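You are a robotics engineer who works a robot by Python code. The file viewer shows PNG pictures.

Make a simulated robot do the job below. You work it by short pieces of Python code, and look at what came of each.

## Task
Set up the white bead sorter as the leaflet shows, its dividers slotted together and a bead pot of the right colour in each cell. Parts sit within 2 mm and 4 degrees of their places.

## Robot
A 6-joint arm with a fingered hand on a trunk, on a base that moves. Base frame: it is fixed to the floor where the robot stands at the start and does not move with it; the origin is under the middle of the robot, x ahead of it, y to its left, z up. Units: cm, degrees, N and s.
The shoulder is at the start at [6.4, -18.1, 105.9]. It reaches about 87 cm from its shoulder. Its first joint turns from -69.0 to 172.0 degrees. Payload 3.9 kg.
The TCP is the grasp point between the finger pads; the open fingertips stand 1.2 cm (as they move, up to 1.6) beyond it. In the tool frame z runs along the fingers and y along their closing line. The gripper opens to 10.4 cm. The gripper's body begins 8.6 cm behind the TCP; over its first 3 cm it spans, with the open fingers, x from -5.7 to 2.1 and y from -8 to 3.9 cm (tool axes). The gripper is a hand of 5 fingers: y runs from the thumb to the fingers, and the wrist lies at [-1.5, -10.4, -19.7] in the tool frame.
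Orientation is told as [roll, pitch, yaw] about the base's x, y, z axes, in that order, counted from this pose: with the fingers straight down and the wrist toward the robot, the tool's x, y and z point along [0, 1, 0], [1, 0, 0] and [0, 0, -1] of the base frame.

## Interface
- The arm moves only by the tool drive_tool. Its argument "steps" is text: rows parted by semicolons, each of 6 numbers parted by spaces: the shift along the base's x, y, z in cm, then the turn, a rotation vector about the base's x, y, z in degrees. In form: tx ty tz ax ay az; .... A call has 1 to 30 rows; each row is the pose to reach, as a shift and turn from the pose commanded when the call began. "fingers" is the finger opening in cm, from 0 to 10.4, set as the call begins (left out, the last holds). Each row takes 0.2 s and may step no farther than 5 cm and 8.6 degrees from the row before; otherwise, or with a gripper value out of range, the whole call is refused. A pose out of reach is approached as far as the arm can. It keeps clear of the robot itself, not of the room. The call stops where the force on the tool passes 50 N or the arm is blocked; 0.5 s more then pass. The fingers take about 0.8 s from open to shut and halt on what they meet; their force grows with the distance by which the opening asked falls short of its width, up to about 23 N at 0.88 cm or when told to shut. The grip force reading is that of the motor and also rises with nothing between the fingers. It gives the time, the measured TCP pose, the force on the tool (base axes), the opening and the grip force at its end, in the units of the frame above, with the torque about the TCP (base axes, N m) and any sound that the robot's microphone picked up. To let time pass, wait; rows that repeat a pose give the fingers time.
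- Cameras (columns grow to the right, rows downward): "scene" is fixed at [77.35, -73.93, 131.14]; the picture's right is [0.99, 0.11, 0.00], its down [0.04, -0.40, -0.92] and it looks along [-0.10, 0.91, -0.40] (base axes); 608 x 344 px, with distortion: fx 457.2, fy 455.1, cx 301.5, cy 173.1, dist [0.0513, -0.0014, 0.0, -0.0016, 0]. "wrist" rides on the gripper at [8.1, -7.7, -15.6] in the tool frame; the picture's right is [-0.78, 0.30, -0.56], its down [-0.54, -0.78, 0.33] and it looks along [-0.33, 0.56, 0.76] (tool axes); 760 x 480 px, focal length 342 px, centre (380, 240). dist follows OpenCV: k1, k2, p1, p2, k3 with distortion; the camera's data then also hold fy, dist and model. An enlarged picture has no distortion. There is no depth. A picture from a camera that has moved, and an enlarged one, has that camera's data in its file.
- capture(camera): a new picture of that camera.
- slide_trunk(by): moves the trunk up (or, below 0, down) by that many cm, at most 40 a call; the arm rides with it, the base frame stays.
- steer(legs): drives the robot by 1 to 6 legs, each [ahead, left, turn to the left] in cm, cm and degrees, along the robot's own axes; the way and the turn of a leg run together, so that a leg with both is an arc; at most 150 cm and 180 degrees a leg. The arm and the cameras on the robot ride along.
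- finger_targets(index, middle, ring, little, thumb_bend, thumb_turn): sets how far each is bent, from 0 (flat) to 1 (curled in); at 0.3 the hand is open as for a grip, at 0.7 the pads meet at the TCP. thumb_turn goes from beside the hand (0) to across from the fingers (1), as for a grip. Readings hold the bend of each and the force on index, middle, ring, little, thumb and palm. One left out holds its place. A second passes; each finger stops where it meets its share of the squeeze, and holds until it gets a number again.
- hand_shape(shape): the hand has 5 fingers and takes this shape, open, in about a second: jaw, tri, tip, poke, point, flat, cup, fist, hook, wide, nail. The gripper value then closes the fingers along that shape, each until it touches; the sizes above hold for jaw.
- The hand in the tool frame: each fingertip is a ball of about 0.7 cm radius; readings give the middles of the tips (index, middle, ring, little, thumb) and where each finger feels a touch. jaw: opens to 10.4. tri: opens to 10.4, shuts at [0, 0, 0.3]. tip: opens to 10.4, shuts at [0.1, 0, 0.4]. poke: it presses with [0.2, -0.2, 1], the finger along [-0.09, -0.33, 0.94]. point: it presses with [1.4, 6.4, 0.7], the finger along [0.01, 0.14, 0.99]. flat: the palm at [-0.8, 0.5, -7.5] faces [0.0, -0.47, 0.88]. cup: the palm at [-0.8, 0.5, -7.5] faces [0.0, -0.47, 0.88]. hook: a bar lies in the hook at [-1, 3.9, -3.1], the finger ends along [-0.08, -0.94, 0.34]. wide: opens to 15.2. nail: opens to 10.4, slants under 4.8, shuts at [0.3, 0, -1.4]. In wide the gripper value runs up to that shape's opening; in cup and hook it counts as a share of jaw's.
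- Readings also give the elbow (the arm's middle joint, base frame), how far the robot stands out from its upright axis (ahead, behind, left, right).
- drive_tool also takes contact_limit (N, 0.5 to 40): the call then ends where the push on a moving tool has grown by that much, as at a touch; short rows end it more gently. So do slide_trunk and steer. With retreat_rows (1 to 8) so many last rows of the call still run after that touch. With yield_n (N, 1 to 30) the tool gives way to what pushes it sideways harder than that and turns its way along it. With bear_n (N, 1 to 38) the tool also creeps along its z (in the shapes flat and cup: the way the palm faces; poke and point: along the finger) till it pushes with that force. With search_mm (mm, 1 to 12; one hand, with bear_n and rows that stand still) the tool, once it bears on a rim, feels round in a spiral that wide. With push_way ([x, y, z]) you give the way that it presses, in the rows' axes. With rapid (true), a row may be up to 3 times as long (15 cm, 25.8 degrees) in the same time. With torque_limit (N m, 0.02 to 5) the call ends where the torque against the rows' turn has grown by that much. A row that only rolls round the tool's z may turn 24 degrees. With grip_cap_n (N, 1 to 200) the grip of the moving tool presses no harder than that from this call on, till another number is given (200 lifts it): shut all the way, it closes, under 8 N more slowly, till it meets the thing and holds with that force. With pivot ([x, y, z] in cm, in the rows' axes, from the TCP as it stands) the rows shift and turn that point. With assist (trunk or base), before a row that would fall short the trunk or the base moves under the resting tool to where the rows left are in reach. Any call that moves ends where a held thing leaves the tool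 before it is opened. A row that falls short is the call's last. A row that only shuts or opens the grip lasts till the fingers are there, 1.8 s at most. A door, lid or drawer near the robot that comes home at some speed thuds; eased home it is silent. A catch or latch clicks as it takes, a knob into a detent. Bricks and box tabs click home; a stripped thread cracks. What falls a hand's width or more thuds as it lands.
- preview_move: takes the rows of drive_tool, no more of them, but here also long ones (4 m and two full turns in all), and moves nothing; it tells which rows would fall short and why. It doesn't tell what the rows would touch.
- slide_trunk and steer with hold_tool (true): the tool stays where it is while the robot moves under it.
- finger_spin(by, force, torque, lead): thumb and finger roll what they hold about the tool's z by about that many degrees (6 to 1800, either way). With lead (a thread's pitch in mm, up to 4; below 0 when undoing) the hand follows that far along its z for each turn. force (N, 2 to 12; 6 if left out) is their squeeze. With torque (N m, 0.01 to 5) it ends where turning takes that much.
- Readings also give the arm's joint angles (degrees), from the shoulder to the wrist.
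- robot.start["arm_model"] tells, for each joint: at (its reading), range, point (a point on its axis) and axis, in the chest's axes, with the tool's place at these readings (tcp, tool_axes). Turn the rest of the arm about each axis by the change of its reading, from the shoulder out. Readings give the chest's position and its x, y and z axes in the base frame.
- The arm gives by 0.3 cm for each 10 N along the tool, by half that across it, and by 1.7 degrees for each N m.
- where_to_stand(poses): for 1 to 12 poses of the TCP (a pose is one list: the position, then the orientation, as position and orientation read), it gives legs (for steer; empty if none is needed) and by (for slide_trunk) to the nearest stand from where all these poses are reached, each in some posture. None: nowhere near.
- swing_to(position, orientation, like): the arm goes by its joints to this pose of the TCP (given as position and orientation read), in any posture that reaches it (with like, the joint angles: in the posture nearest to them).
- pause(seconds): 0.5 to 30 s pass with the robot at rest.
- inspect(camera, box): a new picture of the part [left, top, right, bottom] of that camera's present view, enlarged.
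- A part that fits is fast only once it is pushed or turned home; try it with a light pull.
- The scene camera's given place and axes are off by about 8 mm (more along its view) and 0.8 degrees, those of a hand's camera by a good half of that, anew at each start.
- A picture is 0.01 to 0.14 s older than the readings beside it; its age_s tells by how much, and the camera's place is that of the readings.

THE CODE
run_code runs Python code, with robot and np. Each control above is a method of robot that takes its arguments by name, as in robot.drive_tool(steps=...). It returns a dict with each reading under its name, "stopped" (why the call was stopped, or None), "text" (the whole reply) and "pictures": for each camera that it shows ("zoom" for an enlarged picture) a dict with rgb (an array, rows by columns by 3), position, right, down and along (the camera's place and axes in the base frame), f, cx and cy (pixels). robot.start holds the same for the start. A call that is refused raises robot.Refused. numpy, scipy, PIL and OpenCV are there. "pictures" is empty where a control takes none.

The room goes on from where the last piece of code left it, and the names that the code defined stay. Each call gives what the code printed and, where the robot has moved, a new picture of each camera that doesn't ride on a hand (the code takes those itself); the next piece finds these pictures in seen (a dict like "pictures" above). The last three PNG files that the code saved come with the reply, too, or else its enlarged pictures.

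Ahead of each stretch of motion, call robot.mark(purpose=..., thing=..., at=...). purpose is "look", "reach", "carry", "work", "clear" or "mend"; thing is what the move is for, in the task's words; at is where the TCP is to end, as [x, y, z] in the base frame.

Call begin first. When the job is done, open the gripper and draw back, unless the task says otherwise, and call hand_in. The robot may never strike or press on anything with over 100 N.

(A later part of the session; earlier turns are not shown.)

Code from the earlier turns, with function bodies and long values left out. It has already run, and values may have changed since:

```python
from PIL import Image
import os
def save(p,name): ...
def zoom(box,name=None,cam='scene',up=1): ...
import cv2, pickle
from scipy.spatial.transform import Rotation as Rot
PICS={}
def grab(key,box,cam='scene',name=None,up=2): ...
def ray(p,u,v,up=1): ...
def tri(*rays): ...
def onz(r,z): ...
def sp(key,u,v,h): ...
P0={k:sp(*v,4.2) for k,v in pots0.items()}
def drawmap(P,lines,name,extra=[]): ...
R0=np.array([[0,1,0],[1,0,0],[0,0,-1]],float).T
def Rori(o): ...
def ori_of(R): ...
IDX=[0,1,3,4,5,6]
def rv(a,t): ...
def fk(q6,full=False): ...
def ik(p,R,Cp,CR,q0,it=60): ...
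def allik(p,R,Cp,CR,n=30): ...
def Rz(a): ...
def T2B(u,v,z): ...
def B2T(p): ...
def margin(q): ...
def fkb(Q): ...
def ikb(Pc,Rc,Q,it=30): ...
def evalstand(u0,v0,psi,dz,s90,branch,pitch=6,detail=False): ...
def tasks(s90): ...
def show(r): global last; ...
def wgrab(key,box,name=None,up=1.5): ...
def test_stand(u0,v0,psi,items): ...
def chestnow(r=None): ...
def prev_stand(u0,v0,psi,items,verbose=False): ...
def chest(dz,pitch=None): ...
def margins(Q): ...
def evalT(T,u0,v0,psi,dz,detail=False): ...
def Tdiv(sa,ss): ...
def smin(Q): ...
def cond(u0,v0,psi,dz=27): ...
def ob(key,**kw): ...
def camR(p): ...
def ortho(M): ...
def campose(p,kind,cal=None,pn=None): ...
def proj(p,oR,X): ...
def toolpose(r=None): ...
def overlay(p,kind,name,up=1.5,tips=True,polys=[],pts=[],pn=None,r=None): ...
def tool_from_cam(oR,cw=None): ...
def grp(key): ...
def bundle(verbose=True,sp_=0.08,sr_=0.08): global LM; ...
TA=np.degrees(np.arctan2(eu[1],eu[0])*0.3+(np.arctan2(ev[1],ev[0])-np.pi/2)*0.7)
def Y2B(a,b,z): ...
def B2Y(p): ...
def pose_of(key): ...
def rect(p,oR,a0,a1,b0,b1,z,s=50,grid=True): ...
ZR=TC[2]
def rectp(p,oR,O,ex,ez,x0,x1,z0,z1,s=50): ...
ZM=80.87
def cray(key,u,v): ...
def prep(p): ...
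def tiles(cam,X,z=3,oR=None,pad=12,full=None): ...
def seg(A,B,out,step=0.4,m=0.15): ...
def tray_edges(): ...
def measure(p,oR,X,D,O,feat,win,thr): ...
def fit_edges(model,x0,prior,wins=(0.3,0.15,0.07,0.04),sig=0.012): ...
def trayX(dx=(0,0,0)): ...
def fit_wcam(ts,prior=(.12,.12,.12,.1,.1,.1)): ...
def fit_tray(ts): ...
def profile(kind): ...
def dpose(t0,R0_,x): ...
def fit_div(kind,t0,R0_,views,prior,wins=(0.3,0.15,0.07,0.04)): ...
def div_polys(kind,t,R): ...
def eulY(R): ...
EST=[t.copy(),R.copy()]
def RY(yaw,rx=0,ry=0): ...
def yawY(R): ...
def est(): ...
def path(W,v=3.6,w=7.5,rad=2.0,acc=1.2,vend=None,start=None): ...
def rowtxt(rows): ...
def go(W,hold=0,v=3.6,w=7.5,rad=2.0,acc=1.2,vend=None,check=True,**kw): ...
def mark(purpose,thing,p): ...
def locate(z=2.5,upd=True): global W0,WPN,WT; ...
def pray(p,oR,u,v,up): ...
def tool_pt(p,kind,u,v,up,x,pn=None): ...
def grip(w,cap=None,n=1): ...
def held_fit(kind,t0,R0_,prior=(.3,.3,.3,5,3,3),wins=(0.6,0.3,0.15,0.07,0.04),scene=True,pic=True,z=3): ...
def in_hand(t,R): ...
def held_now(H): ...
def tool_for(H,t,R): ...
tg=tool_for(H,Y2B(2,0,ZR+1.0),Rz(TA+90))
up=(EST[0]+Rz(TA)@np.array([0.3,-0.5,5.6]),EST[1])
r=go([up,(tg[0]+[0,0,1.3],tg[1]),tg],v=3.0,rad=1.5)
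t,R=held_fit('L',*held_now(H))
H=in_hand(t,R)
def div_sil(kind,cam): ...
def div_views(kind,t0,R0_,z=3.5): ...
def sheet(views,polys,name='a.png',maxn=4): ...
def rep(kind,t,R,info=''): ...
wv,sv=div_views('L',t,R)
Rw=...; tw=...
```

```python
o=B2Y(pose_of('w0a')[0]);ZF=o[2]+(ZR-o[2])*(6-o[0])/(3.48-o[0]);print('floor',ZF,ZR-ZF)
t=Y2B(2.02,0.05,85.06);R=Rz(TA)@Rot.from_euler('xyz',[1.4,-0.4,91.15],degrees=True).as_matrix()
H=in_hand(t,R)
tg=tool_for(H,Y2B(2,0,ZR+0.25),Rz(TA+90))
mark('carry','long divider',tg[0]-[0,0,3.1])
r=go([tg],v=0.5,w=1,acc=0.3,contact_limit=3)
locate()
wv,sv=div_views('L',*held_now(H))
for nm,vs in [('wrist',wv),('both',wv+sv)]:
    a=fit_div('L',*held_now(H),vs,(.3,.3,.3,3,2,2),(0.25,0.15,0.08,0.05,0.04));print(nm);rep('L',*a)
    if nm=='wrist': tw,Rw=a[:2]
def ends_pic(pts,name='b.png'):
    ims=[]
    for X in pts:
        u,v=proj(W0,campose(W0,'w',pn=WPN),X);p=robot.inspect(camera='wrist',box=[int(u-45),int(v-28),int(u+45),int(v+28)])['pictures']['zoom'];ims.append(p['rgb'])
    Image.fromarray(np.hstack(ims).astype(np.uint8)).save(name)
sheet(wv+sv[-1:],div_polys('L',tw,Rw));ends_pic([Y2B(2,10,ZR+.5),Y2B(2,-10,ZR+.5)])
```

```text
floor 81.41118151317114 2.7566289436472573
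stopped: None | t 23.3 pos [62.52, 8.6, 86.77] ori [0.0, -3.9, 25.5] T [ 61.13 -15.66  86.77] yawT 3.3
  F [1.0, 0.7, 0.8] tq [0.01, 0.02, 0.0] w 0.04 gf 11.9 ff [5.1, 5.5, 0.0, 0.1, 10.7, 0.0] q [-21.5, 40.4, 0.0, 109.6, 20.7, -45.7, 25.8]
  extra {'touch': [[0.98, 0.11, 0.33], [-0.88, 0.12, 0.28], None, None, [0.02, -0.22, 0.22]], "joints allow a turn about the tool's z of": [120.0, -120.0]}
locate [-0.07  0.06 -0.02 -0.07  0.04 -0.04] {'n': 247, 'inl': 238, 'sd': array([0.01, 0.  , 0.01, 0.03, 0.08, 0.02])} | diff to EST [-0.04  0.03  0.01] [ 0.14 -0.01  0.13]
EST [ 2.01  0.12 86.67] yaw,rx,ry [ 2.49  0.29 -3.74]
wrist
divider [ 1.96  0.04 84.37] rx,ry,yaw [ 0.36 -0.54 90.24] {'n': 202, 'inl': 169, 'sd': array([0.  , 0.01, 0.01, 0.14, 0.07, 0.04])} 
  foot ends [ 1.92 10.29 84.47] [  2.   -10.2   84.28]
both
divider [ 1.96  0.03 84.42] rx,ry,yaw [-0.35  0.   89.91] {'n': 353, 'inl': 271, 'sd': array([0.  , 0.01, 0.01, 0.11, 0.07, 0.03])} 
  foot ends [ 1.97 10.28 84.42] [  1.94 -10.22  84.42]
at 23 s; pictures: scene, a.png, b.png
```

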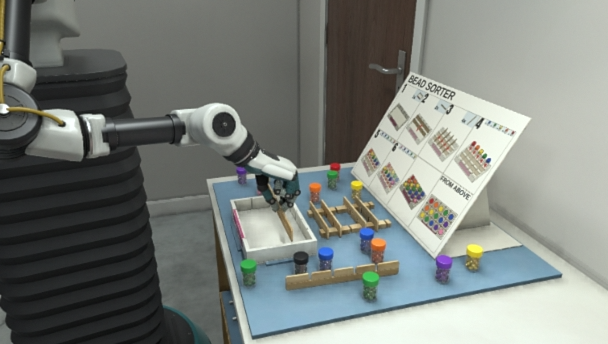

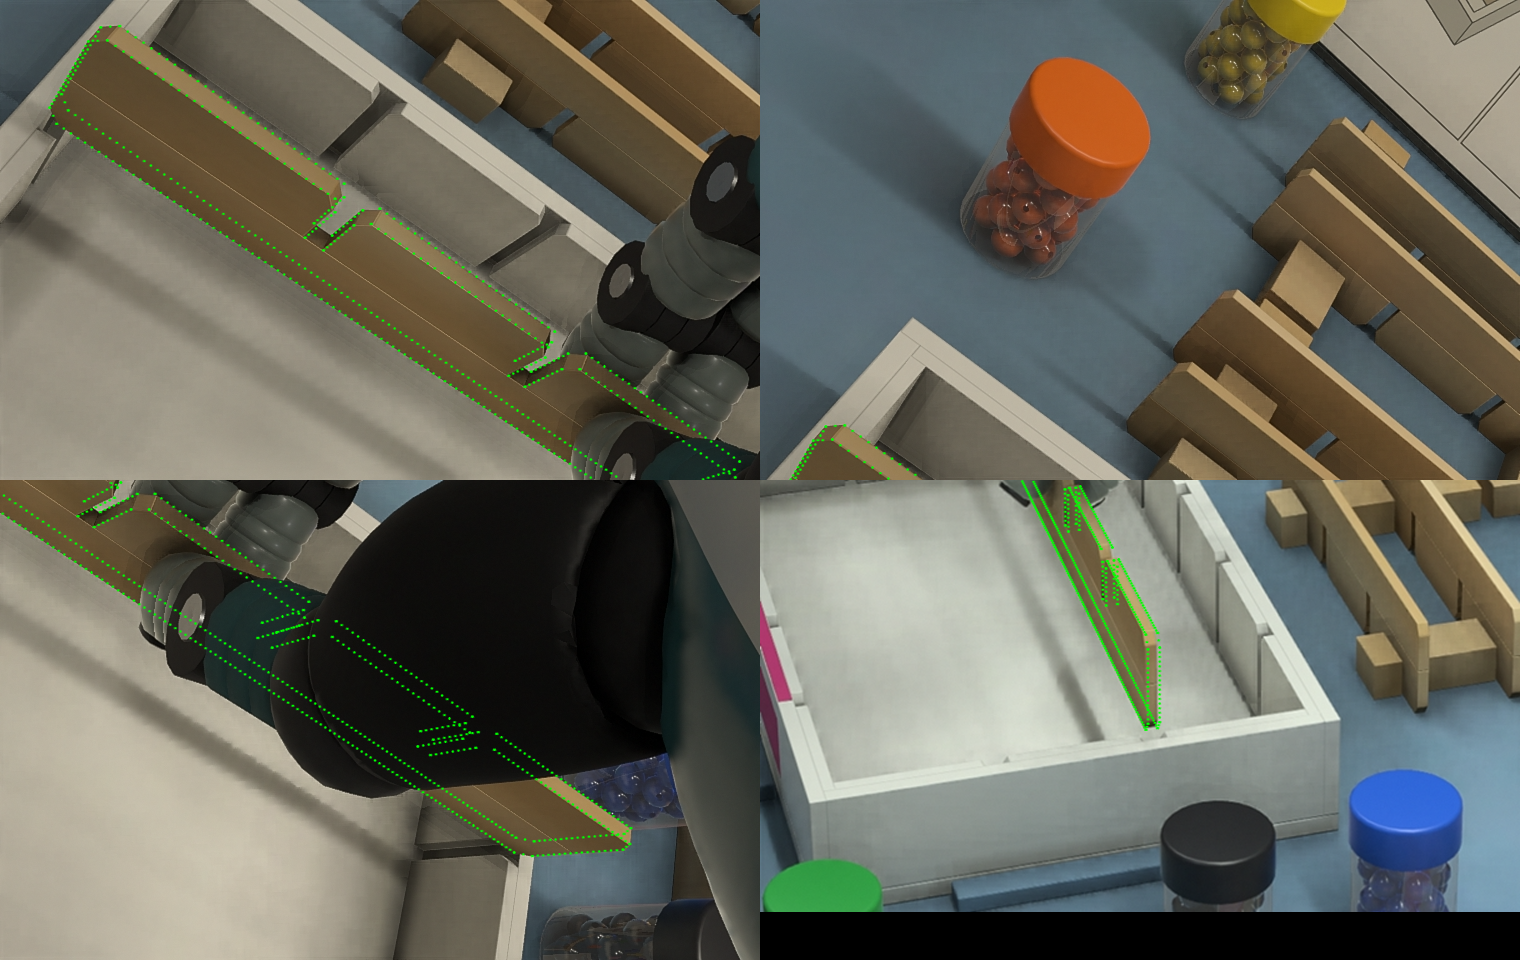

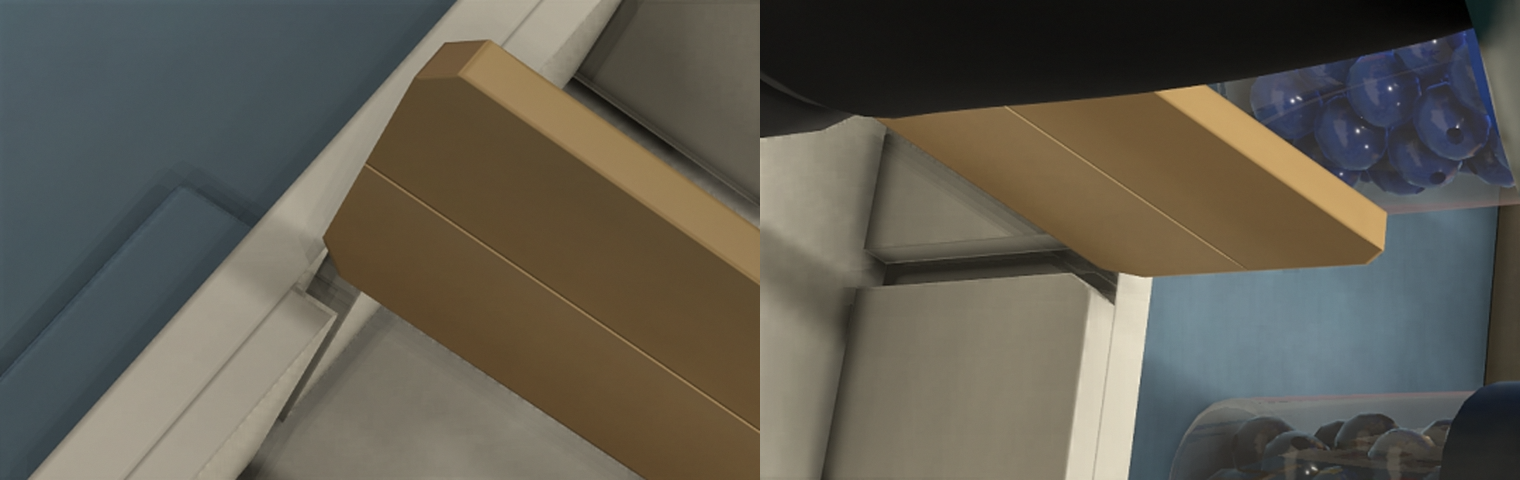

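```python
H=in_hand(Y2B(1.96,0.03,84.41),Rz(TA+90))
ZF=81.38
tg=tool_for(H,Y2B(2,0,ZF-0.1),Rz(TA+90))
mark('work','long divider',tg[0])
r=go([tg],v=0.4,w=1,acc=0.2,contact_limit=5)
print(r['text'] if not r['stopped'] else '');locate()
wv,sv=div_views('L',*held_now(H))
a=fit_div('L',*held_now(H),wv+sv,(.1,.1,.3,3,2,.5),(0.25,0.15,0.08,0.05,0.04));rep('L',*a)
sheet(wv+sv[-1:],div_polys('L',*a[:2]));ends_pic([Y2B(2,10,ZR),Y2B(2,-10,ZR)])
```

```text
stopped: None | t 25.6 pos [62.58, 8.69, 83.83] ori [0.1, -3.9, 25.4] T [ 61.22 -15.6   83.83] yawT 3.2
  F [0.5, -0.2, 3.6] tq [0.0, 0.04, 0.0] w 0.0 gf 11.8 ff [5.4, 5.4, 0.0, 0.1, 11.3, 0.1] q [-19.2, 35.5, 0.0, 104.3, 20.2, -43.3, 20.2]
  extra {'touch': [[0.85, 0.11, 0.32], [-0.95, 0.08, 0.36], None, None, [-0.08, -0.24, 0.27]], "joints allow a turn about the tool's z of": [140.0, -130.0]}
time_s: 25.6
position: [62.58, 8.69, 83.83]
orientation: [0.1, -3.9, 25.4]
ft_force: [0.5, -0.2, 3.6]
torque: [0.0, 0.04, 0.0]
gripper_width: 0.0
gripper_force: 11.8
shape: tri
bend: [0.7, 0.7, 1.0, 1.0, 0.7, 1.0]
finger forces: [5.4, 5.4, 0.0, 0.1, 11.3, 0.1]
fingertips: [[0.89, 0.64, 0.4], [-0.91, 0.5, 0.44], [-2.49, -0.29, -6.53], [-3.74, -0.56, -7.1], [0.11, -0.75, 0.33]]
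touch: [[0.85, 0.11, 0.32], [-0.95, 0.08, 0.36], -, -, [-0.08, -0.24, 0.27]]
joint angles: [-19.2, 35.5, 0.0, 104.3, 20.2, -43.3, 20.2]
elbow: [24.57, -10.51, 107.91]
joints allow a turn about the tool's z of: [140.0, -130.0]
trunk travel left (down, up): [-44.5, 1.2]
robot x, y, heading: [9.56, 23.67, 30.9]
stands out: [41.8, 31.8, 28.4, 46.9]
chest position: [7.08, 22.28, 134.12]
chest axes: [[0.8577, 0.5142, 0.0001], [-0.5142, 0.8577, 0.0031], [0.0016, -0.0027, 1.0]]
locate [-0.02  0.05 -0.01 -0.07  0.05 -0.06] {'n': 226, 'inl': 207, 'sd': array([0.  , 0.  , 0.01, 0.03, 0.07, 0.03])} | diff to EST [ 0.05 -0.01  0.14] [-0.09 -0.15  0.01]
EST [ 2.1   0.07 83.68] yaw,rx,ry [ 2.5   0.2  -3.88]
divider [ 2.02 -0.04 81.39] rx,ry,yaw [ 0.48  0.26 89.81] {'n': 280, 'inl': 241, 'sd': array([0.  , 0.01, 0.01, 0.1 , 0.07, 0.04])} 
  foot ends [ 2.06 10.21 81.34] [  1.99 -10.29  81.44]
at 26 s; pictures: scene, a.png, b.png
```

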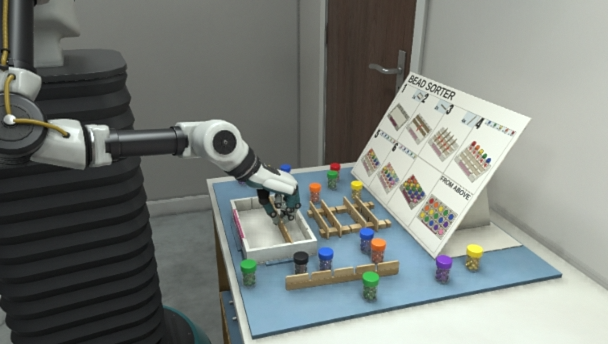

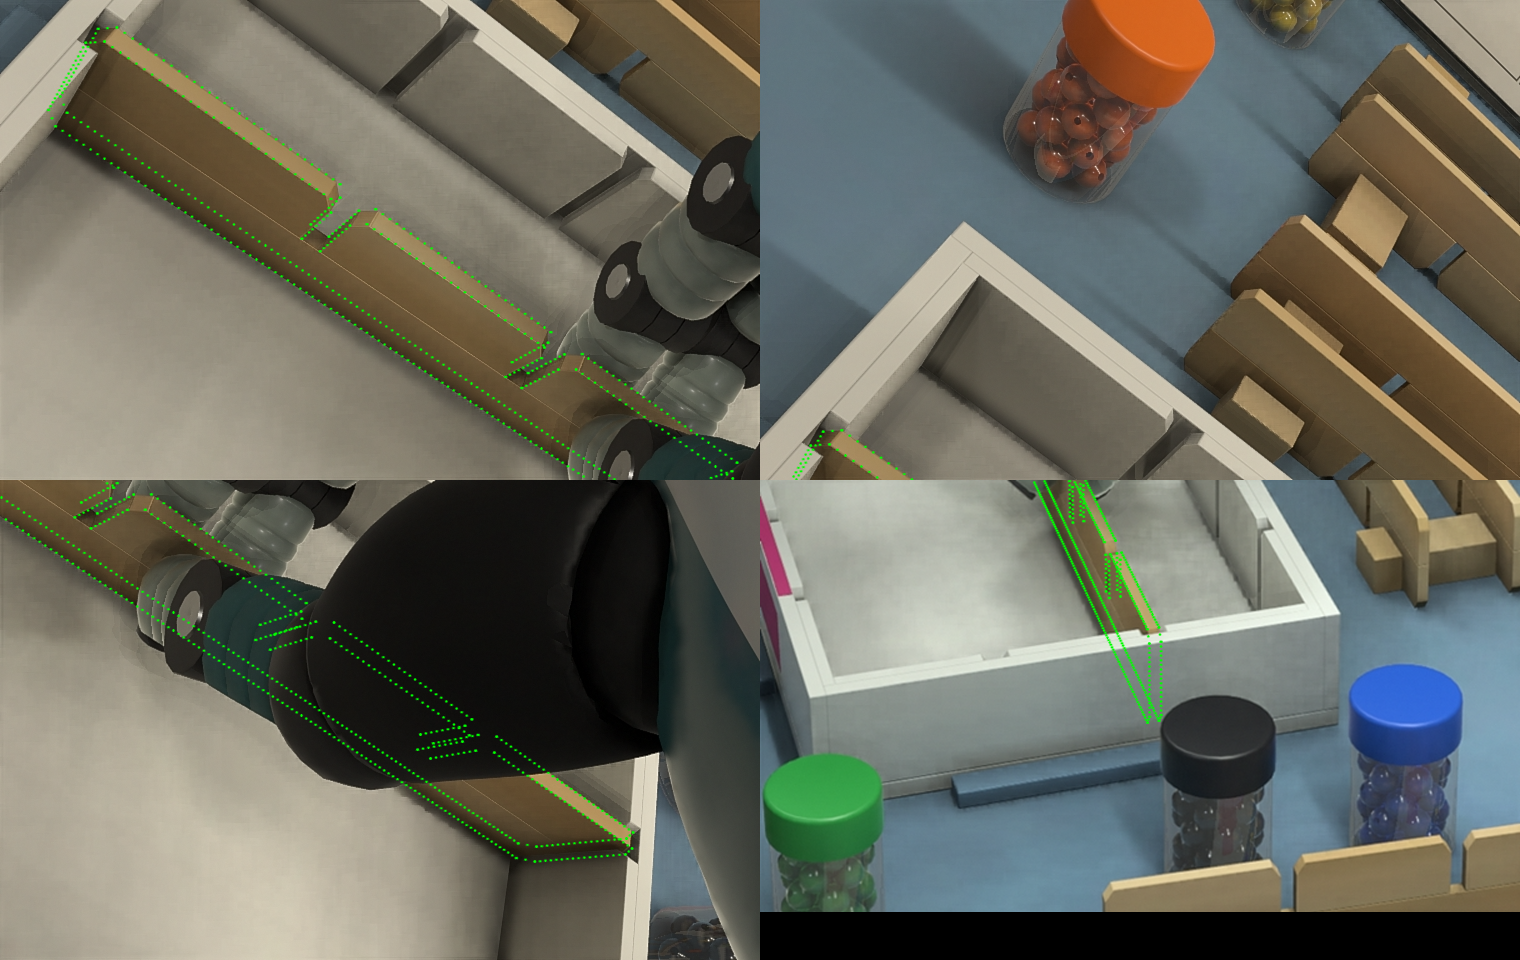

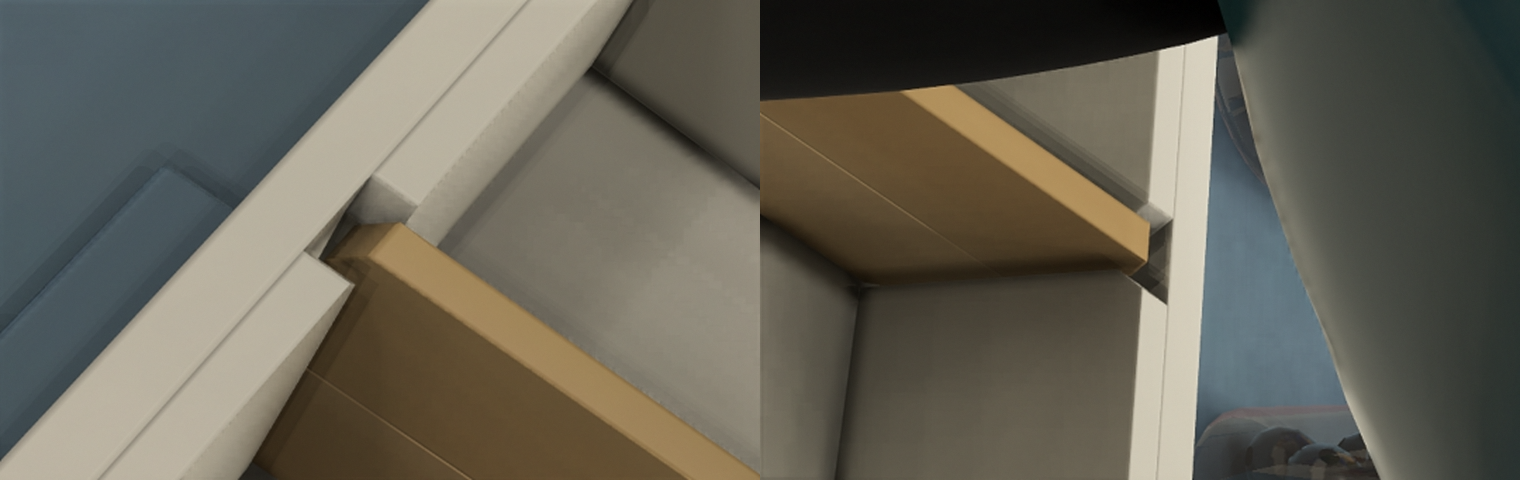

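```python
POT={k:LM[k].copy() for k in P0 if k in LM}
POT['yellow2']=onz(cray('s_rack',653,217),85.11)
def caps(w,shape='tri'):
    d=(w-1.66)/2
    C=[]
    f=lambda x:[np.array([x,1.6+d*1.1,0.42]),np.array([x,2.97+d*0.95,-0.7-d*0.25]),np.array([x*1.1,4.28+d*0.62,-3.3-d*0.35]),np.array([x*1.15,3.0+d*.1,-7.3])]
    for x in ((0.9,-0.85) if shape=='tri' else (0.2,)):
        P=f(x);C+=[(P[0],P[1],.75),(P[1],P[2],.82),(P[2],P[3],.9)]
    P=[np.array([0,-1.7-d*1.1,.25]),np.array([0,-2.55-d*.8,-1.9+d*.1]),np.array([0,-3.6-d*.45,-5.1])]
    C+=[(P[0],P[1],.9),(P[1],P[2],1.0)]
    for x,y,z in [(-2.6,2.45,-3.5),(-4.1,1.34,-4.5)]+([(-0.9,2.6,-3.2)] if shape=='tip' else []):
        C+=[(np.array([x,y,z]),np.array([x,y-2.5,z-.4]),.85),(np.array([x,y,z]),np.array([x,y+.3,z-3.5]),.9)]
    return C
def clear_pots(t,R,w,shape='tri',skip=(),pots=None):
    pots=pots or POT;out={}
    pts=np.array([np.r_[t+R@(a+(b-a)*s),r] for a,b,r in caps(w,shape) for s in np.linspace(0,1,7)])
    for k,c in pots.items():
        if k in skip: continue
        dr=np.linalg.norm(pts[:,:2]-c[:2],axis=1)-1.36;dz=pts[:,2]-c[2]
        d=np.where((dr>0)&(dz>0),np.hypot(dr,dz),np.maximum(dr,dz))-pts[:,3]
        if d.min()<1.5: out[k]=round(float(d.min()),2)
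    return out
ex=LM['la1']-LM['la0'];yA=np.degrees(np.arctan2(ex[1],ex[0]))-TA;cA=(LM['la1']+LM['la0'])/2;cA[2]=ZM
_,st=tiles('scene',np.vstack(div_polys('L',cA,Rz(TA+yA))),6,pad=4)
vs=[(p,campose(p,'s')) for p in st]+[(prep(PICS[k]),pose_of(k)) for k in ('w0b','w1a')]
tLA,RLA,info=fit_div('L',cA,Rz(TA+yA),vs,(.2,.2,.02,.01,.01,1),(0.15,0.08,0.05));rep('L',tLA,RLA,info);yA=eulY(RLA)[2]
for s in (-0.5,0,0.3,0.6,3.7,4,4.3):
    for w in (1.0,1.4):
        t=tLA+RLA[:,0]*s;t[2]=83.3;print(s,w,clear_pots(t,RY(yA-90),w))
```

```text
divider [  8.59 -19.74  80.89] rx,ry,yaw [ 0.    0.   -2.81] {'n': 687, 'inl': 443, 'sd': array([0.  , 0.  , 0.  , 0.01, 0.01, 0.02])} 
  foot ends [ 18.83 -20.24  80.89] [ -1.64 -19.24  80.89]
-0.5 1.0 {'blue3': -0.17, 'green2': 0.75}
-0.5 1.4 {'blue3': -0.27, 'green2': 0.7}
0 1.0 {'blue3': 0.23, 'green2': 0.36}
0 1.4 {'blue3': 0.14, 'green2': 0.31}
0.3 1.0 {'blue3': 0.48, 'green2': 0.15}
0.3 1.4 {'blue3': 0.4, 'green2': 0.08}
0.6 1.0 {'blue3': 0.74, 'green2': -0.03}
0.6 1.4 {'blue3': 0.67, 'green2': -0.13}
3.7 1.0 {'green2': -0.51}
3.7 1.4 {'green2': -0.62}
4 1.0 {'green2': -0.51}
4 1.4 {'green2': -0.61}
4.3 1.0 {'green2': -0.45}
4.3 1.4 {'green2': -0.56}
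at 26 s; pictures: 318_zoom.png, 319_zoom.png
```

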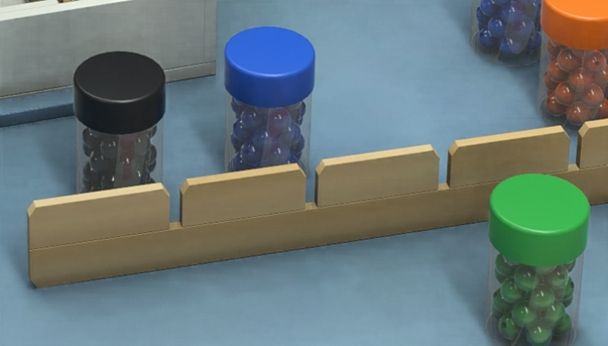

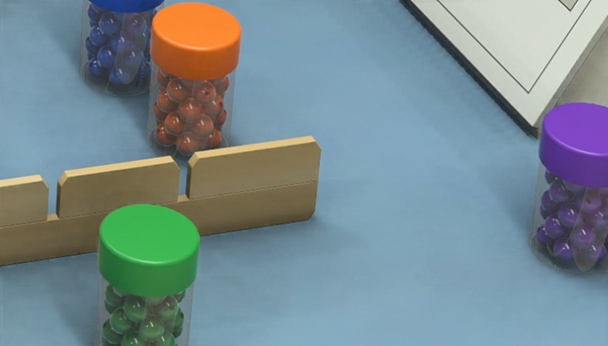

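```python
def RT(yaw,tilt=0,pitch=0): return RY(yaw)@Rot.from_euler('xy',[tilt,pitch],degrees=True).as_matrix()
gA=tLA+RLA[:,0]*0.05;gA[2]=83.35;RgA=RT(yA-90+2.5,-1.5)
print(clear_pots(gA,RgA,1.1))
W=[(EST[0]+[0,0,4.8],EST[1]),(gA+[0,0,6.0],RgA),(gA+[0,0,3.3],RgA)]
print(robot.preview_move(steps=rowtxt(path(W+[(gA,RgA)])))['text'])
mark('clear','long divider',EST[0]+[0,0,4.8])
r=grip(1.2)
mark('reach','long divider',gA)
r=go(W)
print(r['fingertips'])
W0=robot.capture(camera='wrist')['pictures']['wrist'];overlay(W0,'w','a.png',polys=div_polys('L',tLA,RLA))
p=zoom([270,200,400,300]);overlay(p,'s','b.png',2)
```

```text
{'blue3': 0.13, 'green2': 0.31}
every row is in reach
fingertips at the last pose, as now bent (base frame): [[77.2, -7.3, 82.9], [75.6, -7.9, 82.9], [73.7, -7.5, 89.9], [72.5, -7.8, 90.3], [76.0, -6.4, 82.9]]
stopped: None | t 27.0 pos [62.63, 8.66, 83.54] ori [0.1, -3.9, 25.4] T [ 61.26 -15.65  83.54] yawT 3.2
  F [0.1, 0.1, 0.3] tq [-0.01, 0.03, 0.02] w 1.32 gf 0.0 ff [0.0, 0.0, 0.1, 0.1, 0.0, 0.0] q [-19.1, 35.3, 0.0, 104.0, 20.3, -43.2, 20.0]
  extra {'mean force': [0.11, -0.07, 0.95], "joints allow a turn about the tool's z of": [140.0, -130.0]}
  tips [[0.9, 1.27, 0.34], [-0.92, 1.29, 0.42], [-2.54, -0.65, -5.63], [-3.68, -0.82, -6.24], [0.04, -1.36, 0.26]]
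stopped: None | t 31.8 pos [76.19, -7.13, 86.51] ori [-0.1, -1.5, -67.3] T [ 67.85 -35.39  86.51] yawT -89.5
  F [0.5, 0.0, 0.3] tq [-0.01, 0.0, 0.0] w 1.32 gf 0.1 ff [0.0, 0.0, 0.0, 0.1, 0.0, 0.1] q [20.7, 31.1, 0.0, 58.0, -9.9, -79.5, 88.6]
  extra {"joints allow a turn about the tool's z of": [30.0, -130.0]}
[[0.9, 1.27, 0.34], [-0.92, 1.29, 0.42], [-2.45, -0.69, -5.55], [-3.6, -0.82, -6.16], [0.04, -1.36, 0.26]]
at 32 s; pictures: scene, a.png, b.png
```

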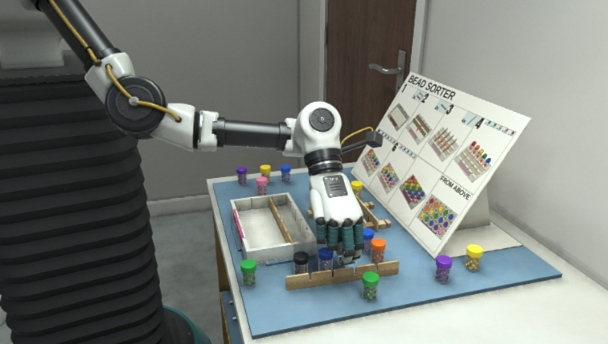

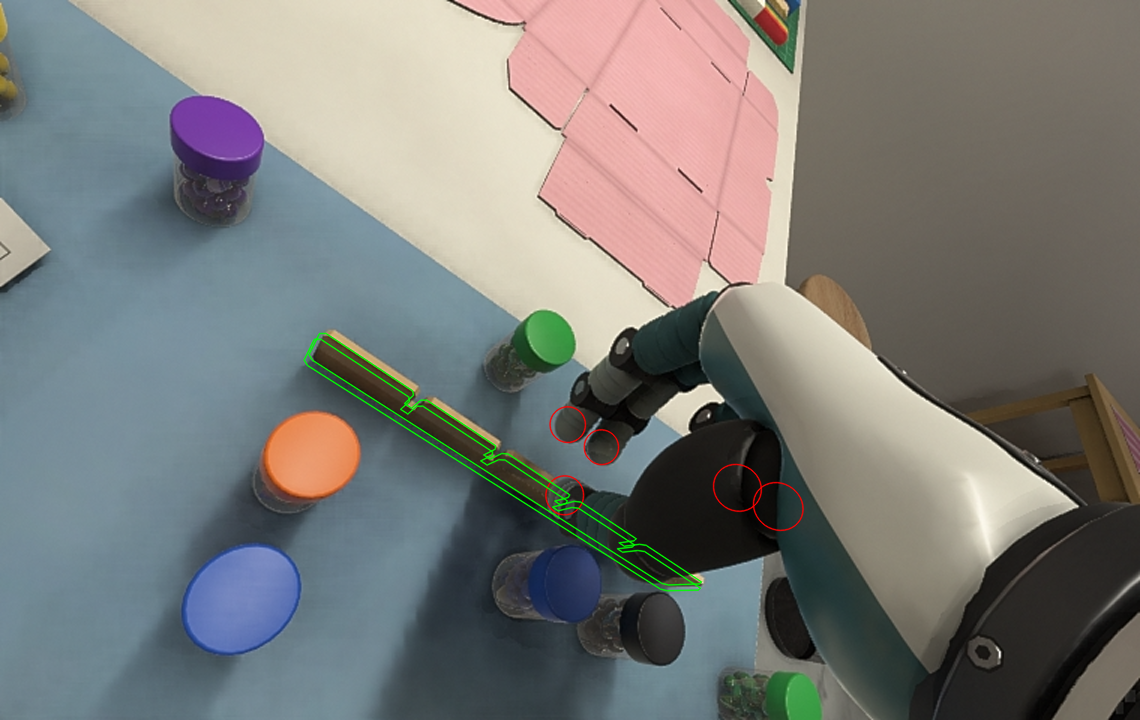

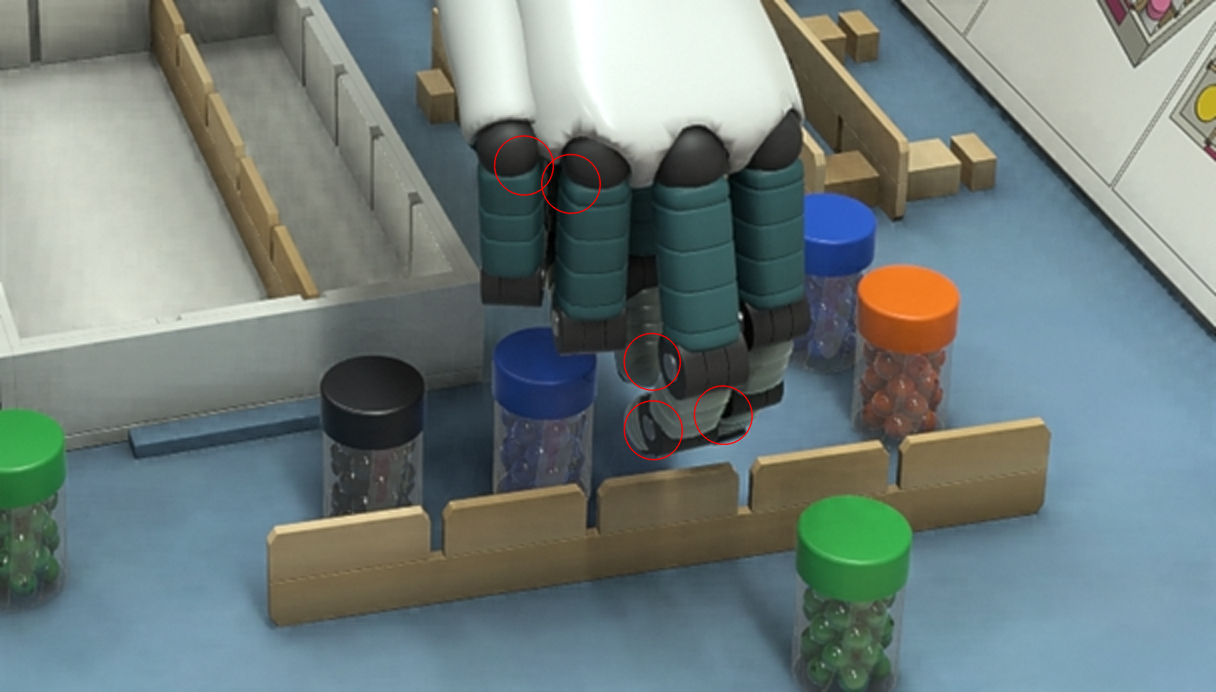

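```python
LID=[1.36,1.05,0.1]  # radius, height, edge rounding
def lid_sil(c,cam,ax=np.array([0,0,1.]),L=None,n=56):
    Rr,h,f=L if L is not None else LID
    e1=np.cross([0,1,0],ax);e1/=np.linalg.norm(e1);e2=np.cross(ax,e1)
    th=np.arange(n)*2*np.pi/n;N=np.cos(th)[:,None]*e1+np.sin(th)[:,None]*e2;T=np.cross(ax,N)
    return N,T,((cam-(c+Rr*N))*N).sum(1)>0
def lid_pts(c,cam,N,T,front,ax=np.array([0,0,1.]),L=None):
    Rr,h,f=L if L is not None else LID
    ff=np.where(front,f*0.5,f)[:,None]
    Cc=c+(Rr-ff)*N-ax*np.where(front,h-f*0.5,f)[:,None]
    m=np.cross(Cc-cam,T);m/=np.linalg.norm(m,axis=1)[:,None];m*=np.sign((m*(N+ax*np.where(front,-1,1)[:,None])).sum(1))[:,None]
    return Cc+ff*m,T,m
def lid_feat(p,name):
    col=name.rstrip('123');prep(p)
    if col not in p['F']:
        g=p['im'];r_,g_,b_=g[...,0],g[...,1],g[...,2];s=g.sum(2)+40
        F={'red':(r_-g_)/s*2,'orange':(r_-b_)/s*2,'yellow':((r_+g_)/2-b_)/s*3,'green':(g_-(r_+b_)/2)/s*3,'blue':(b_-(r_+g_)/2)/s*3,
           'purple':((r_+b_)/2-g_)/s*4,'pink':(r_-g_)/s*4,'black':-np.log(s)*0.5}[col]
        p['F'][col]=F
    return col
def lid_ring(c): 
    th=np.linspace(0,6.2832,40);return [c+np.c_[LID[0]*np.cos(th),LID[0]*np.sin(th),0*th-dz] for dz in (0,LID[1])]
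def lid_items(p,oR,oRs,name,c,cs=None,ax=np.array([0,0,1.]),L=None,axs=None):
    S=lid_sil(c if cs is None else cs,oRs[0],ax if axs is None else axs)
    return (p,oR,*lid_pts(c,oR[0],*S,ax,L),lid_feat(p,name),0.02)
def inview(p,oR,c,m=0):
    if ((c-oR[0])@oR[1])[2]<3: return False
    u,v=proj(p,oR,c);return -m<u<p['rgb'].shape[1]+m and -m<v<p['rgb'].shape[0]+m
# refine the pots and the lid's size from the stored pictures
for k in ('w4c','w4d'): pass
VIEWS=[(prep(PICS[k]),pose_of(k)) for k in ('s_tray','s_far','s_rack','s_near','s_rt','w0a','w0b','w1a','w1b','w2a','w3b','w3c')]
out=[]
for k in POT:
    vs=[v for v in VIEWS if inview(*v,POT[k])]
    x,info=fit_edges(lambda x,xs:[lid_items(p,oR,oR,k,POT[k]+x[:3],POT[k]+xs[:3],L=(LID[0]+x[3],LID[1]+x[4],LID[2])) for p,oR in vs],np.zeros(5),(.2,.2,.1,.1,.2),(0.25,0.12,0.06))
    print(k,len(vs),x,info['n'],info['inl']);out.append(x)
print(np.median(out,0))
```

```text
purple1 2 [ 0.03  0.    0.07 -0.02  0.07] 112 102
yellow1 3 [ 0.02 -0.02  0.11 -0.02  0.13] 152 149
blue1 4 [ 0.   -0.03  0.08 -0.03  0.09] 224 214
pink 2 [ 0.03  0.02  0.08 -0.01  0.12] 112 110
red 2 [-0.01 -0.03  0.14 -0.05  0.09] 112 99
green1 2 [ 0.08 -0.    0.11 -0.05  0.11] 112 109
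orange1 3 [ 0.09 -0.07  0.08 -0.02  0.07] 136 125
blue2 4 [ 0.   -0.03  0.1  -0.06  0.15] 170 170
orange2 4 [ 0.01 -0.01  0.04 -0.03  0.07] 184 176
blue3 5 [ 0.01 -0.03  0.06 -0.04  0.09] 280 276
black 5 [ 0.01 -0.03  0.04 -0.03  0.06] 279 270
green2 3 [ 0.03 -0.03  0.05 -0.05  0.1 ] 168 155
green3 5 [-0.02 -0.04  0.1  -0.04  0.06] 228 210
purple2 2 [ 0.05  0.02  0.03 -0.04  0.1 ] 112 96
yellow3 2 [ 0.04 -0.03  0.05 -0.04  0.1 ] 112 82
yellow2 2 [ 0.01 -0.    0.12 -0.05  0.14] 86 71
[ 0.02 -0.03  0.08 -0.04  0.09]
at 32 s; pictures: none, as the robot has not moved
```

```python
LID=[1.325,1.15,0.1];ZP=85.19
for k in POT:
    c0=np.r_[POT[k][:2],ZP];vs=[v for v in VIEWS if inview(*v,c0)]
    x,info=fit_edges(lambda x,xs:[lid_items(p,oR,oR,k,c0+x,c0+xs) for p,oR in vs],np.zeros(3),(.2,.2,.01),(0.25,0.12,0.06));POT[k]=c0+x
    print(k,B2Y(POT[k]),info['n'],info['inl'])
def locate2(pots=(),tray=True,divs=(),z=2.5,upd=True,prior=(.2,.2,.2,.15,.15,.15),wins=(0.5,0.3,0.15,0.07,0.04),extra=None):
    global W0,WT,WPN
    X=[q for k in pots for L in lid_ring(POT[k]) for q in L[::5]]+(list(trayX()[0]) if tray else [])+[q for d in divs for q in div_polys(*d)[0]]+([] if extra is None else list(extra))
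    W0,WT=tiles('wrist',np.array(X),z);TX=trayX();cache={}
    def model(x,xs):
        it=[];key=xs.tobytes();oRs=campose(W0,'w',pn=xs);oR=campose(W0,'w',pn=x)
        if key not in cache: cache[key]=[div_sil(kd,R.T@(oRs[0]-t)) for kd,t,R in divs]
        for p in WT:
            if tray: it.append((p,oR,*TX,'lum',0.02))
            for k in pots:
                if inview(p,oRs,POT[k],50): it.append(lid_items(p,oR,oRs,k,POT[k]))
            for (kd,t,R),(X,D,O) in zip(divs,cache[key]): it.append((p,oR,X@R.T+t,D@R.T,O@R.T,'wood',0.03))
        return it
    WPN,info=fit_edges(model,np.zeros(6),prior,wins)
    t,R=tool_from_cam(campose(W0,'w',pn=WPN))
    print('locate',WPN,info,'| diff to EST',(t-EST[0])@Rz(TA),np.degrees(Rot.from_matrix(R@EST[1].T).as_rotvec())@Rz(TA),'| to reading',(t-np.array(last['position']))@Rz(TA))
    if upd: EST[:]=[t,R]
    print(est())
locate2(['purple2','orange2','blue2','green2','blue3','black'],False,[('L',tLA,RLA)])
sheet([(p,campose(p,'w',pn=WPN)) for p in WT],div_polys('L',tLA,RLA)+[L for k in POT for L in lid_ring(POT[k])])
```

```text
purple1 [-1.66 25.47 85.19] 112 104
yellow1 [ 4.32 24.74 85.2 ] 152 109
blue1 [ 9.3  23.55 85.2 ] 224 212
pink [ 1.87 17.7  85.19] 112 67
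red [21.88 20.89 85.2 ] 112 81
green1 [19.51 16.59 85.19] 112 100
orange1 [13.11 10.68 85.19] 136 128
blue2 [ 16.34 -11.71  85.19] 171 170
orange2 [ 16.89 -15.79  85.18] 184 177
blue3 [  6.61 -15.97  85.18] 280 274
black [  1.99 -16.    85.18] 279 270
green2 [ 11.26 -24.94  85.18] 168 152
green3 [ -7.27 -15.83  85.19] 227 201
purple2 [ 25.41 -23.94  85.19] 112 100
yellow3 [ 32.54 -22.38  85.18] 112 79
yellow2 [22.93  9.14 85.2 ] 86 68
locate [ 0.12  0.32  0.02 -0.06  0.2  -0.14] {'n': 1144, 'inl': 745, 'sd': array([0.  , 0.  , 0.  , 0.04, 0.02, 0.01])} | diff to EST [-0.12  0.11 -0.09] [-0.01  0.13 -0.21] | to reading [0.05 0.26 0.05]
EST [  8.53 -19.63  86.56] yaw,rx,ry [-90.52  -1.51   0.14]
at 32 s; pictures: a.png
```

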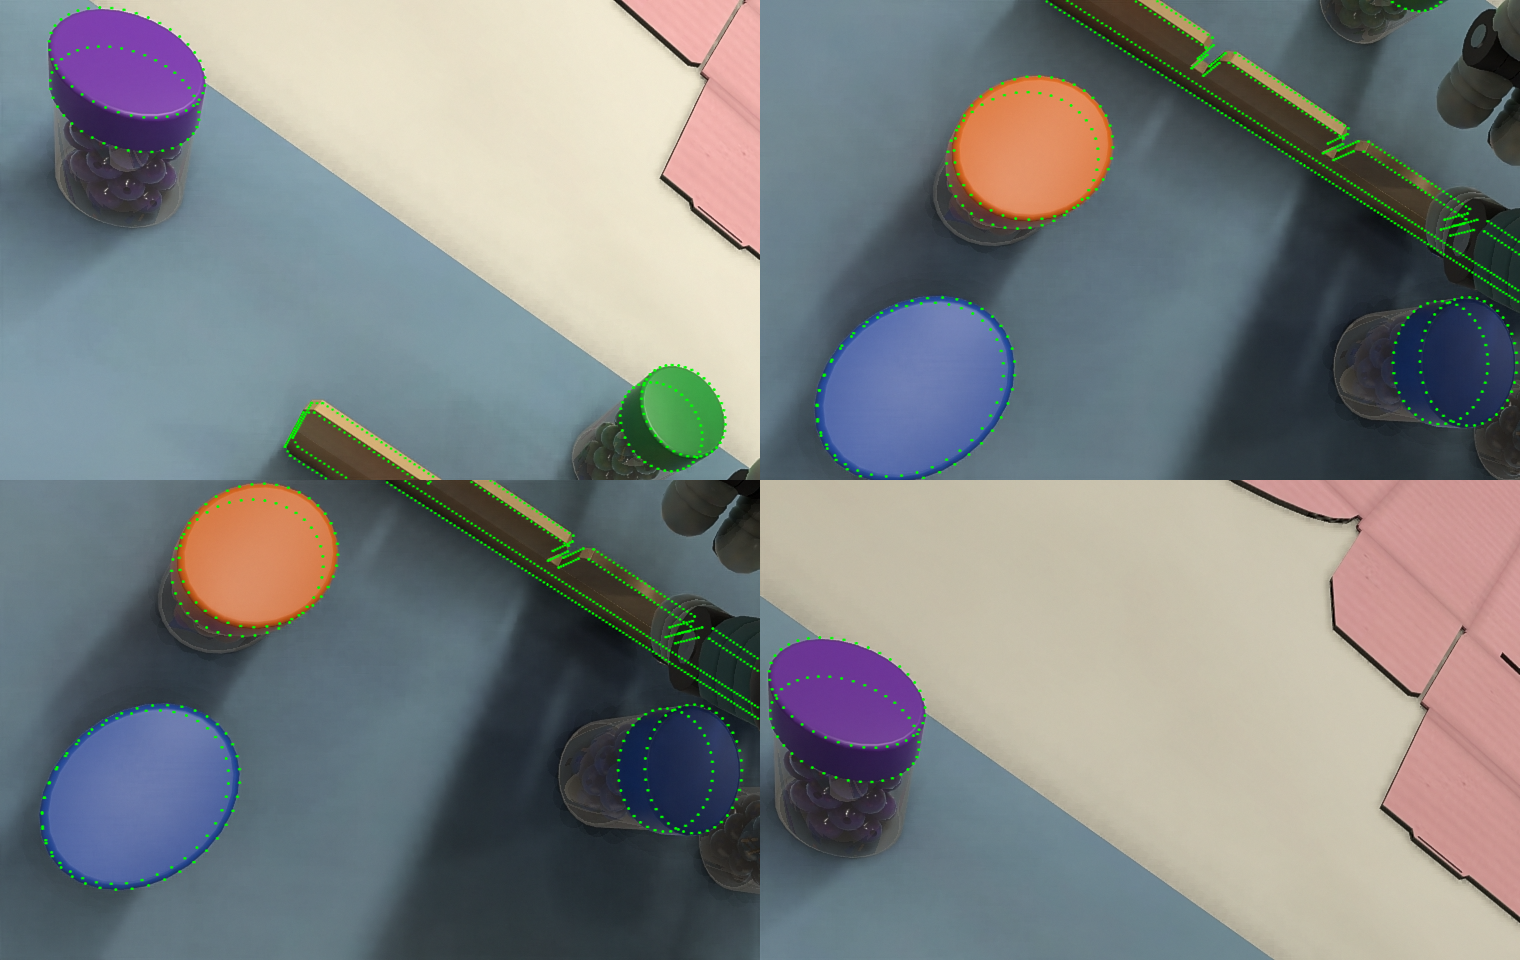

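```python
gA=tLA+RLA[:,0]*0.12;gA[2]=83.33
print(clear_pots(gA,RgA,1.3))
mark('reach','long divider',gA)
r=go([(gA+[0,0,2],RgA),(gA,RgA)],v=1.0,acc=0.5,rad=.5,contact_limit=4)
if not r['stopped']: r=grip(0,12)
locate2(['purple2','orange2','blue2','green2','blue3','black'],False)
wv,sv=div_views('L',tLA,RLA)
a=fit_div('L',tLA,RLA,wv+sv,(.1,.3,.2,4,2,3),(0.5,0.25,0.15,0.08,0.05,0.04));rep('L',*a)
H=in_hand(*a[:2]);print(H[0])
sheet(wv[:3]+sv[-1:],div_polys('L',*a[:2])+[L for k in POT for L in lid_ring(POT[k])])
```

```text
{'blue3': 0.13, 'green2': 0.23}
stopped: None | t 33.6 pos [76.57, -7.18, 83.4] ori [-0.1, -1.5, -67.3] T [ 68.18 -35.58  83.4 ] yawT -89.5
  F [0.0, 0.2, 1.8] tq [0.0, -0.01, 0.01] w 1.32 gf 0.0 ff [0.0, 0.1, 0.0, 0.1, 0.0, 0.1] q [23.5, 29.1, 0.0, 48.4, -12.7, -72.5, 90.2]
  extra {"joints allow a turn about the tool's z of": [20.0, -110.0]}
stopped: None | t 35.1 pos [76.58, -7.14, 83.39] ori [-0.1, -1.5, -67.3] T [ 68.21 -35.55  83.39] yawT -89.5
  F [-0.2, 0.5, -0.3] tq [-0.01, 0.04, -0.05] w 0.02 gf 12.3 ff [5.1, 5.8, 0.0, 0.0, 10.9, 0.0] q [23.6, 29.0, 0.0, 48.3, -12.8, -72.5, 90.1]
  extra {'mean force': [-0.01, -0.1, 0.13], 'touch': [[0.82, 0.26, 0.37], [-0.87, 0.0, 0.36], None, None, [-0.11, -0.24, 0.32]], "joints allow a turn about the tool's z of": [20.0, -110.0]}
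  tips [[0.8, 0.55, 0.37], [-0.94, 0.42, 0.43], [-2.51, -0.71, -6.15], [-3.61, -0.63, -6.73], [-0.04, -0.73, 0.29]]
locate [ 0.    0.32 -0.02 -0.    0.1  -0.1 ] {'n': 444, 'inl': 373, 'sd': array([0.  , 0.  , 0.  , 0.05, 0.02, 0.01])} | diff to EST [ 0.09 -0.09  0.  ] [-0.06  0.07 -0.06] | to reading [-0.03  0.22 -0.06]
EST [  8.81 -19.84  83.33] yaw,rx,ry [-90.37  -1.56   0.08]
divider [  8.57 -19.68  80.93] rx,ry,yaw [ 2.45 -0.02 -4.83] {'n': 400, 'inl': 281, 'sd': array([0.  , 0.  , 0.  , 0.13, 0.03, 0.02])} 
  foot ends [ 18.78 -20.55  80.93] [ -1.64 -18.82  80.93]
[-0.23 -0.22  2.4 ]
at 35 s; pictures: scene, a.png
```

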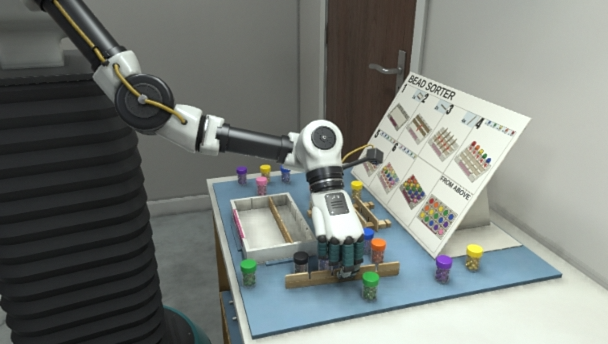

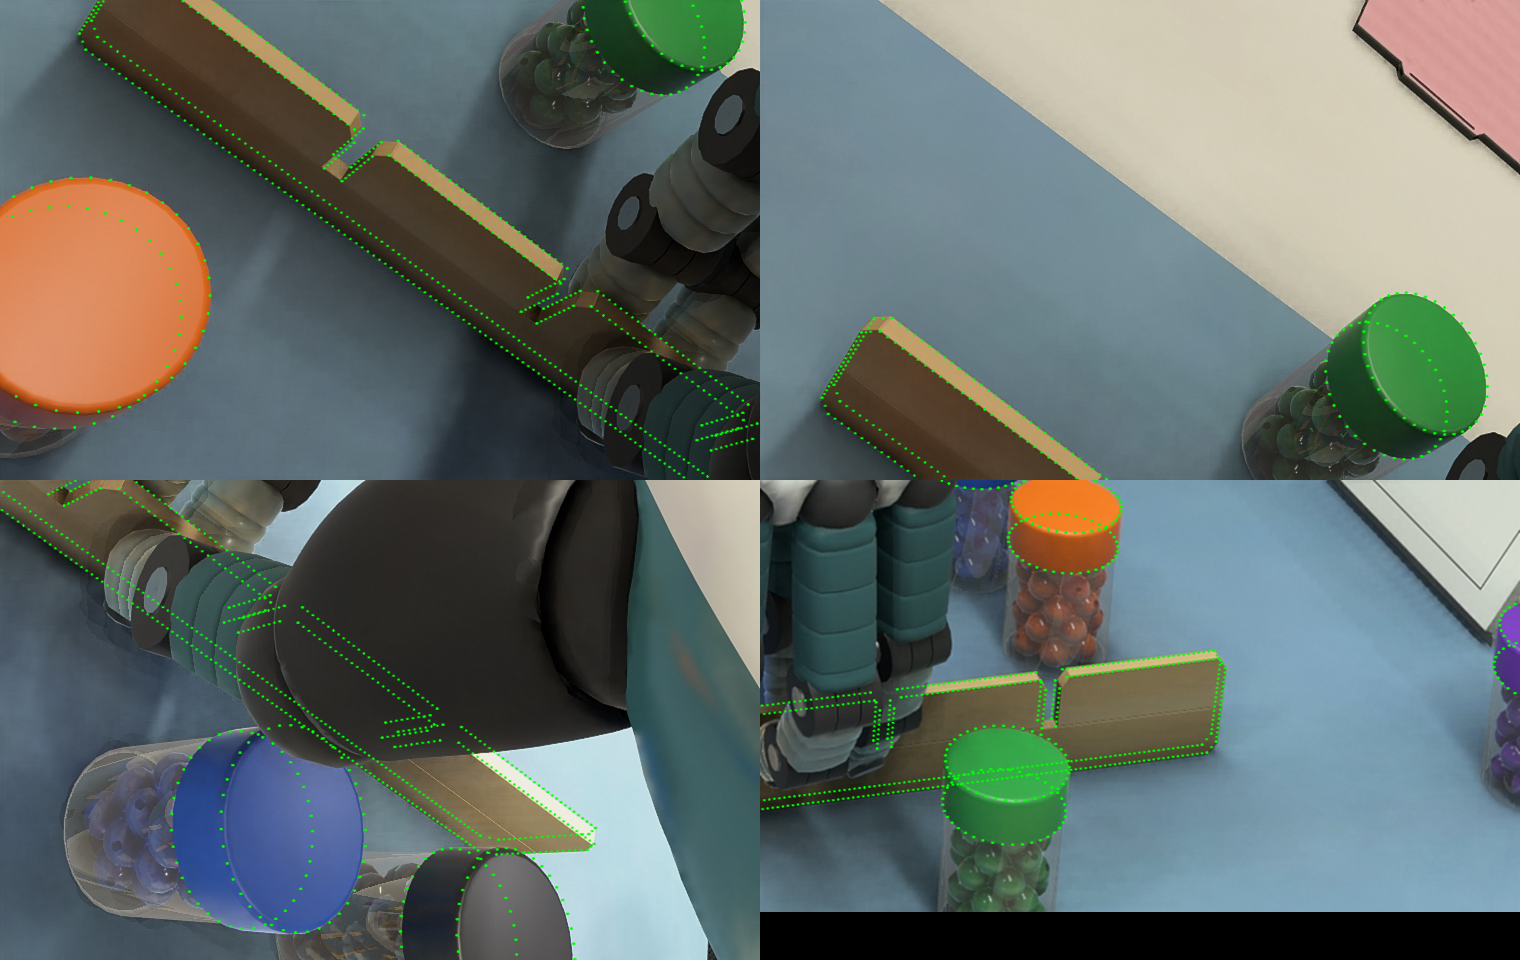

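```python
def qpath(rows,start=None):
    p0,R0_=start or EST;c,cr=chestnow();q=np.array(last['joint angles'])[IDX];Q=[];E=[]
    for r_ in rows:
        q,e=ik(p0+r_[:3],Rot.from_rotvec(np.radians(r_[3:])).as_matrix()@R0_,c,cr,q);Q.append(q);E.append(e)
    Q=np.array(Q);print('rows',len(rows),'max e %.2f'%max(E),'min margin %.0f'%margins(Q).min(),'smin %.1f'%smin(Q).min(),'max dq',np.abs(np.diff(Q,axis=0)).max(0).round(0),'end',Q[-1].round(0));return Q
tg=tool_for(H,Y2B(-2,0,ZR+0.55),Rz(TA+90));print(B2Y(tg[0]),yawY(tg[1]))
W=[(EST[0]+[0,0,5.8],EST[1]),(tg[0]+[0,0,1.8],tg[1]),tg]
qpath(path(W,3,6.5,1.3))
mark('carry','long divider',tg[0]-[0,0,3.3])
r=go(W,v=3,w=6.5,rad=1.3)
def look_div(kind,prior=(.3,.3,.3,3,2,2),wins=(0.35,0.2,0.12,0.07,0.05,0.04),ends=None):
    global H
    locate2()
    wv,sv=div_views(kind,*held_now(H));res={}
    for nm,vs in [('wrist',wv),('both',wv+sv)]:
        a=fit_div(kind,*held_now(H),vs,prior,wins);print(nm,end=' ');rep(kind,*a);res[nm]=a[:2]
    sheet(wv[:4-min(2,len(sv))]+sv[-2:],div_polys(kind,*res['both']))
    if ends: ends_pic(ends)
    return res
res=look_div('L',ends=[Y2B(-2,10,ZR+.5),Y2B(-2,-10,ZR+.5)])
```

```text
[-1.97  0.25 87.13] [ 4.46  0.03 -4.02]
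rows 19 max e 0.01 min margin 13 smin 4.9 max dq [6. 3. 9. 3. 5. 7.] end [-32.  46. 114.  17. -39.  34.]
stopped: None | t 40.1 pos [58.71, 7.18, 87.19] ori [-0.1, -4.0, 27.5] T [ 57.07 -15.54  87.19] yawT 5.3
  F [-0.6, 0.8, -0.8] tq [-0.02, -0.03, 0.0] w 0.02 gf 11.8 ff [4.5, 6.4, 0.0, 0.0, 11.0, 0.0] q [-32.6, 47.1, 0.0, 114.8, 16.4, -39.1, 35.2]
  extra {'touch': [[0.82, 0.13, 0.3], [-0.83, -0.02, 0.38], None, None, [-0.08, -0.25, 0.26]], "joints allow a turn about the tool's z of": [120.0, -130.0]}
locate [ 0.01  0.12 -0.12 -0.09  0.1  -0.05] {'n': 272, 'inl': 260, 'sd': array([0.  , 0.01, 0.01, 0.04, 0.07, 0.03])} | diff to EST [ 0.03 -0.03 -0.03] [0.25 0.07 0.03] | to reading [ 0.11  0.12 -0.09]
EST [-1.94  0.22 87.1 ] yaw,rx,ry [ 4.49  0.28 -3.95]
wrist divider [-2.03  0.   84.72] rx,ry,yaw [ 0.45 -0.81 91.47] {'n': 179, 'inl': 143, 'sd': array([0.  , 0.01, 0.01, 0.17, 0.07, 0.04])} 
  foot ends [-2.29 10.25 84.87] [ -1.77 -10.24  84.58]
both divider [-2.03 -0.   84.72] rx,ry,yaw [-0.44 -0.38 91.21] {'n': 349, 'inl': 273, 'sd': array([0.  , 0.01, 0.01, 0.1 , 0.07, 0.02])} 
  foot ends [-2.25 10.25 84.79] [ -1.81 -10.25  84.65]
at 40 s; pictures: scene, a.png, b.png
```

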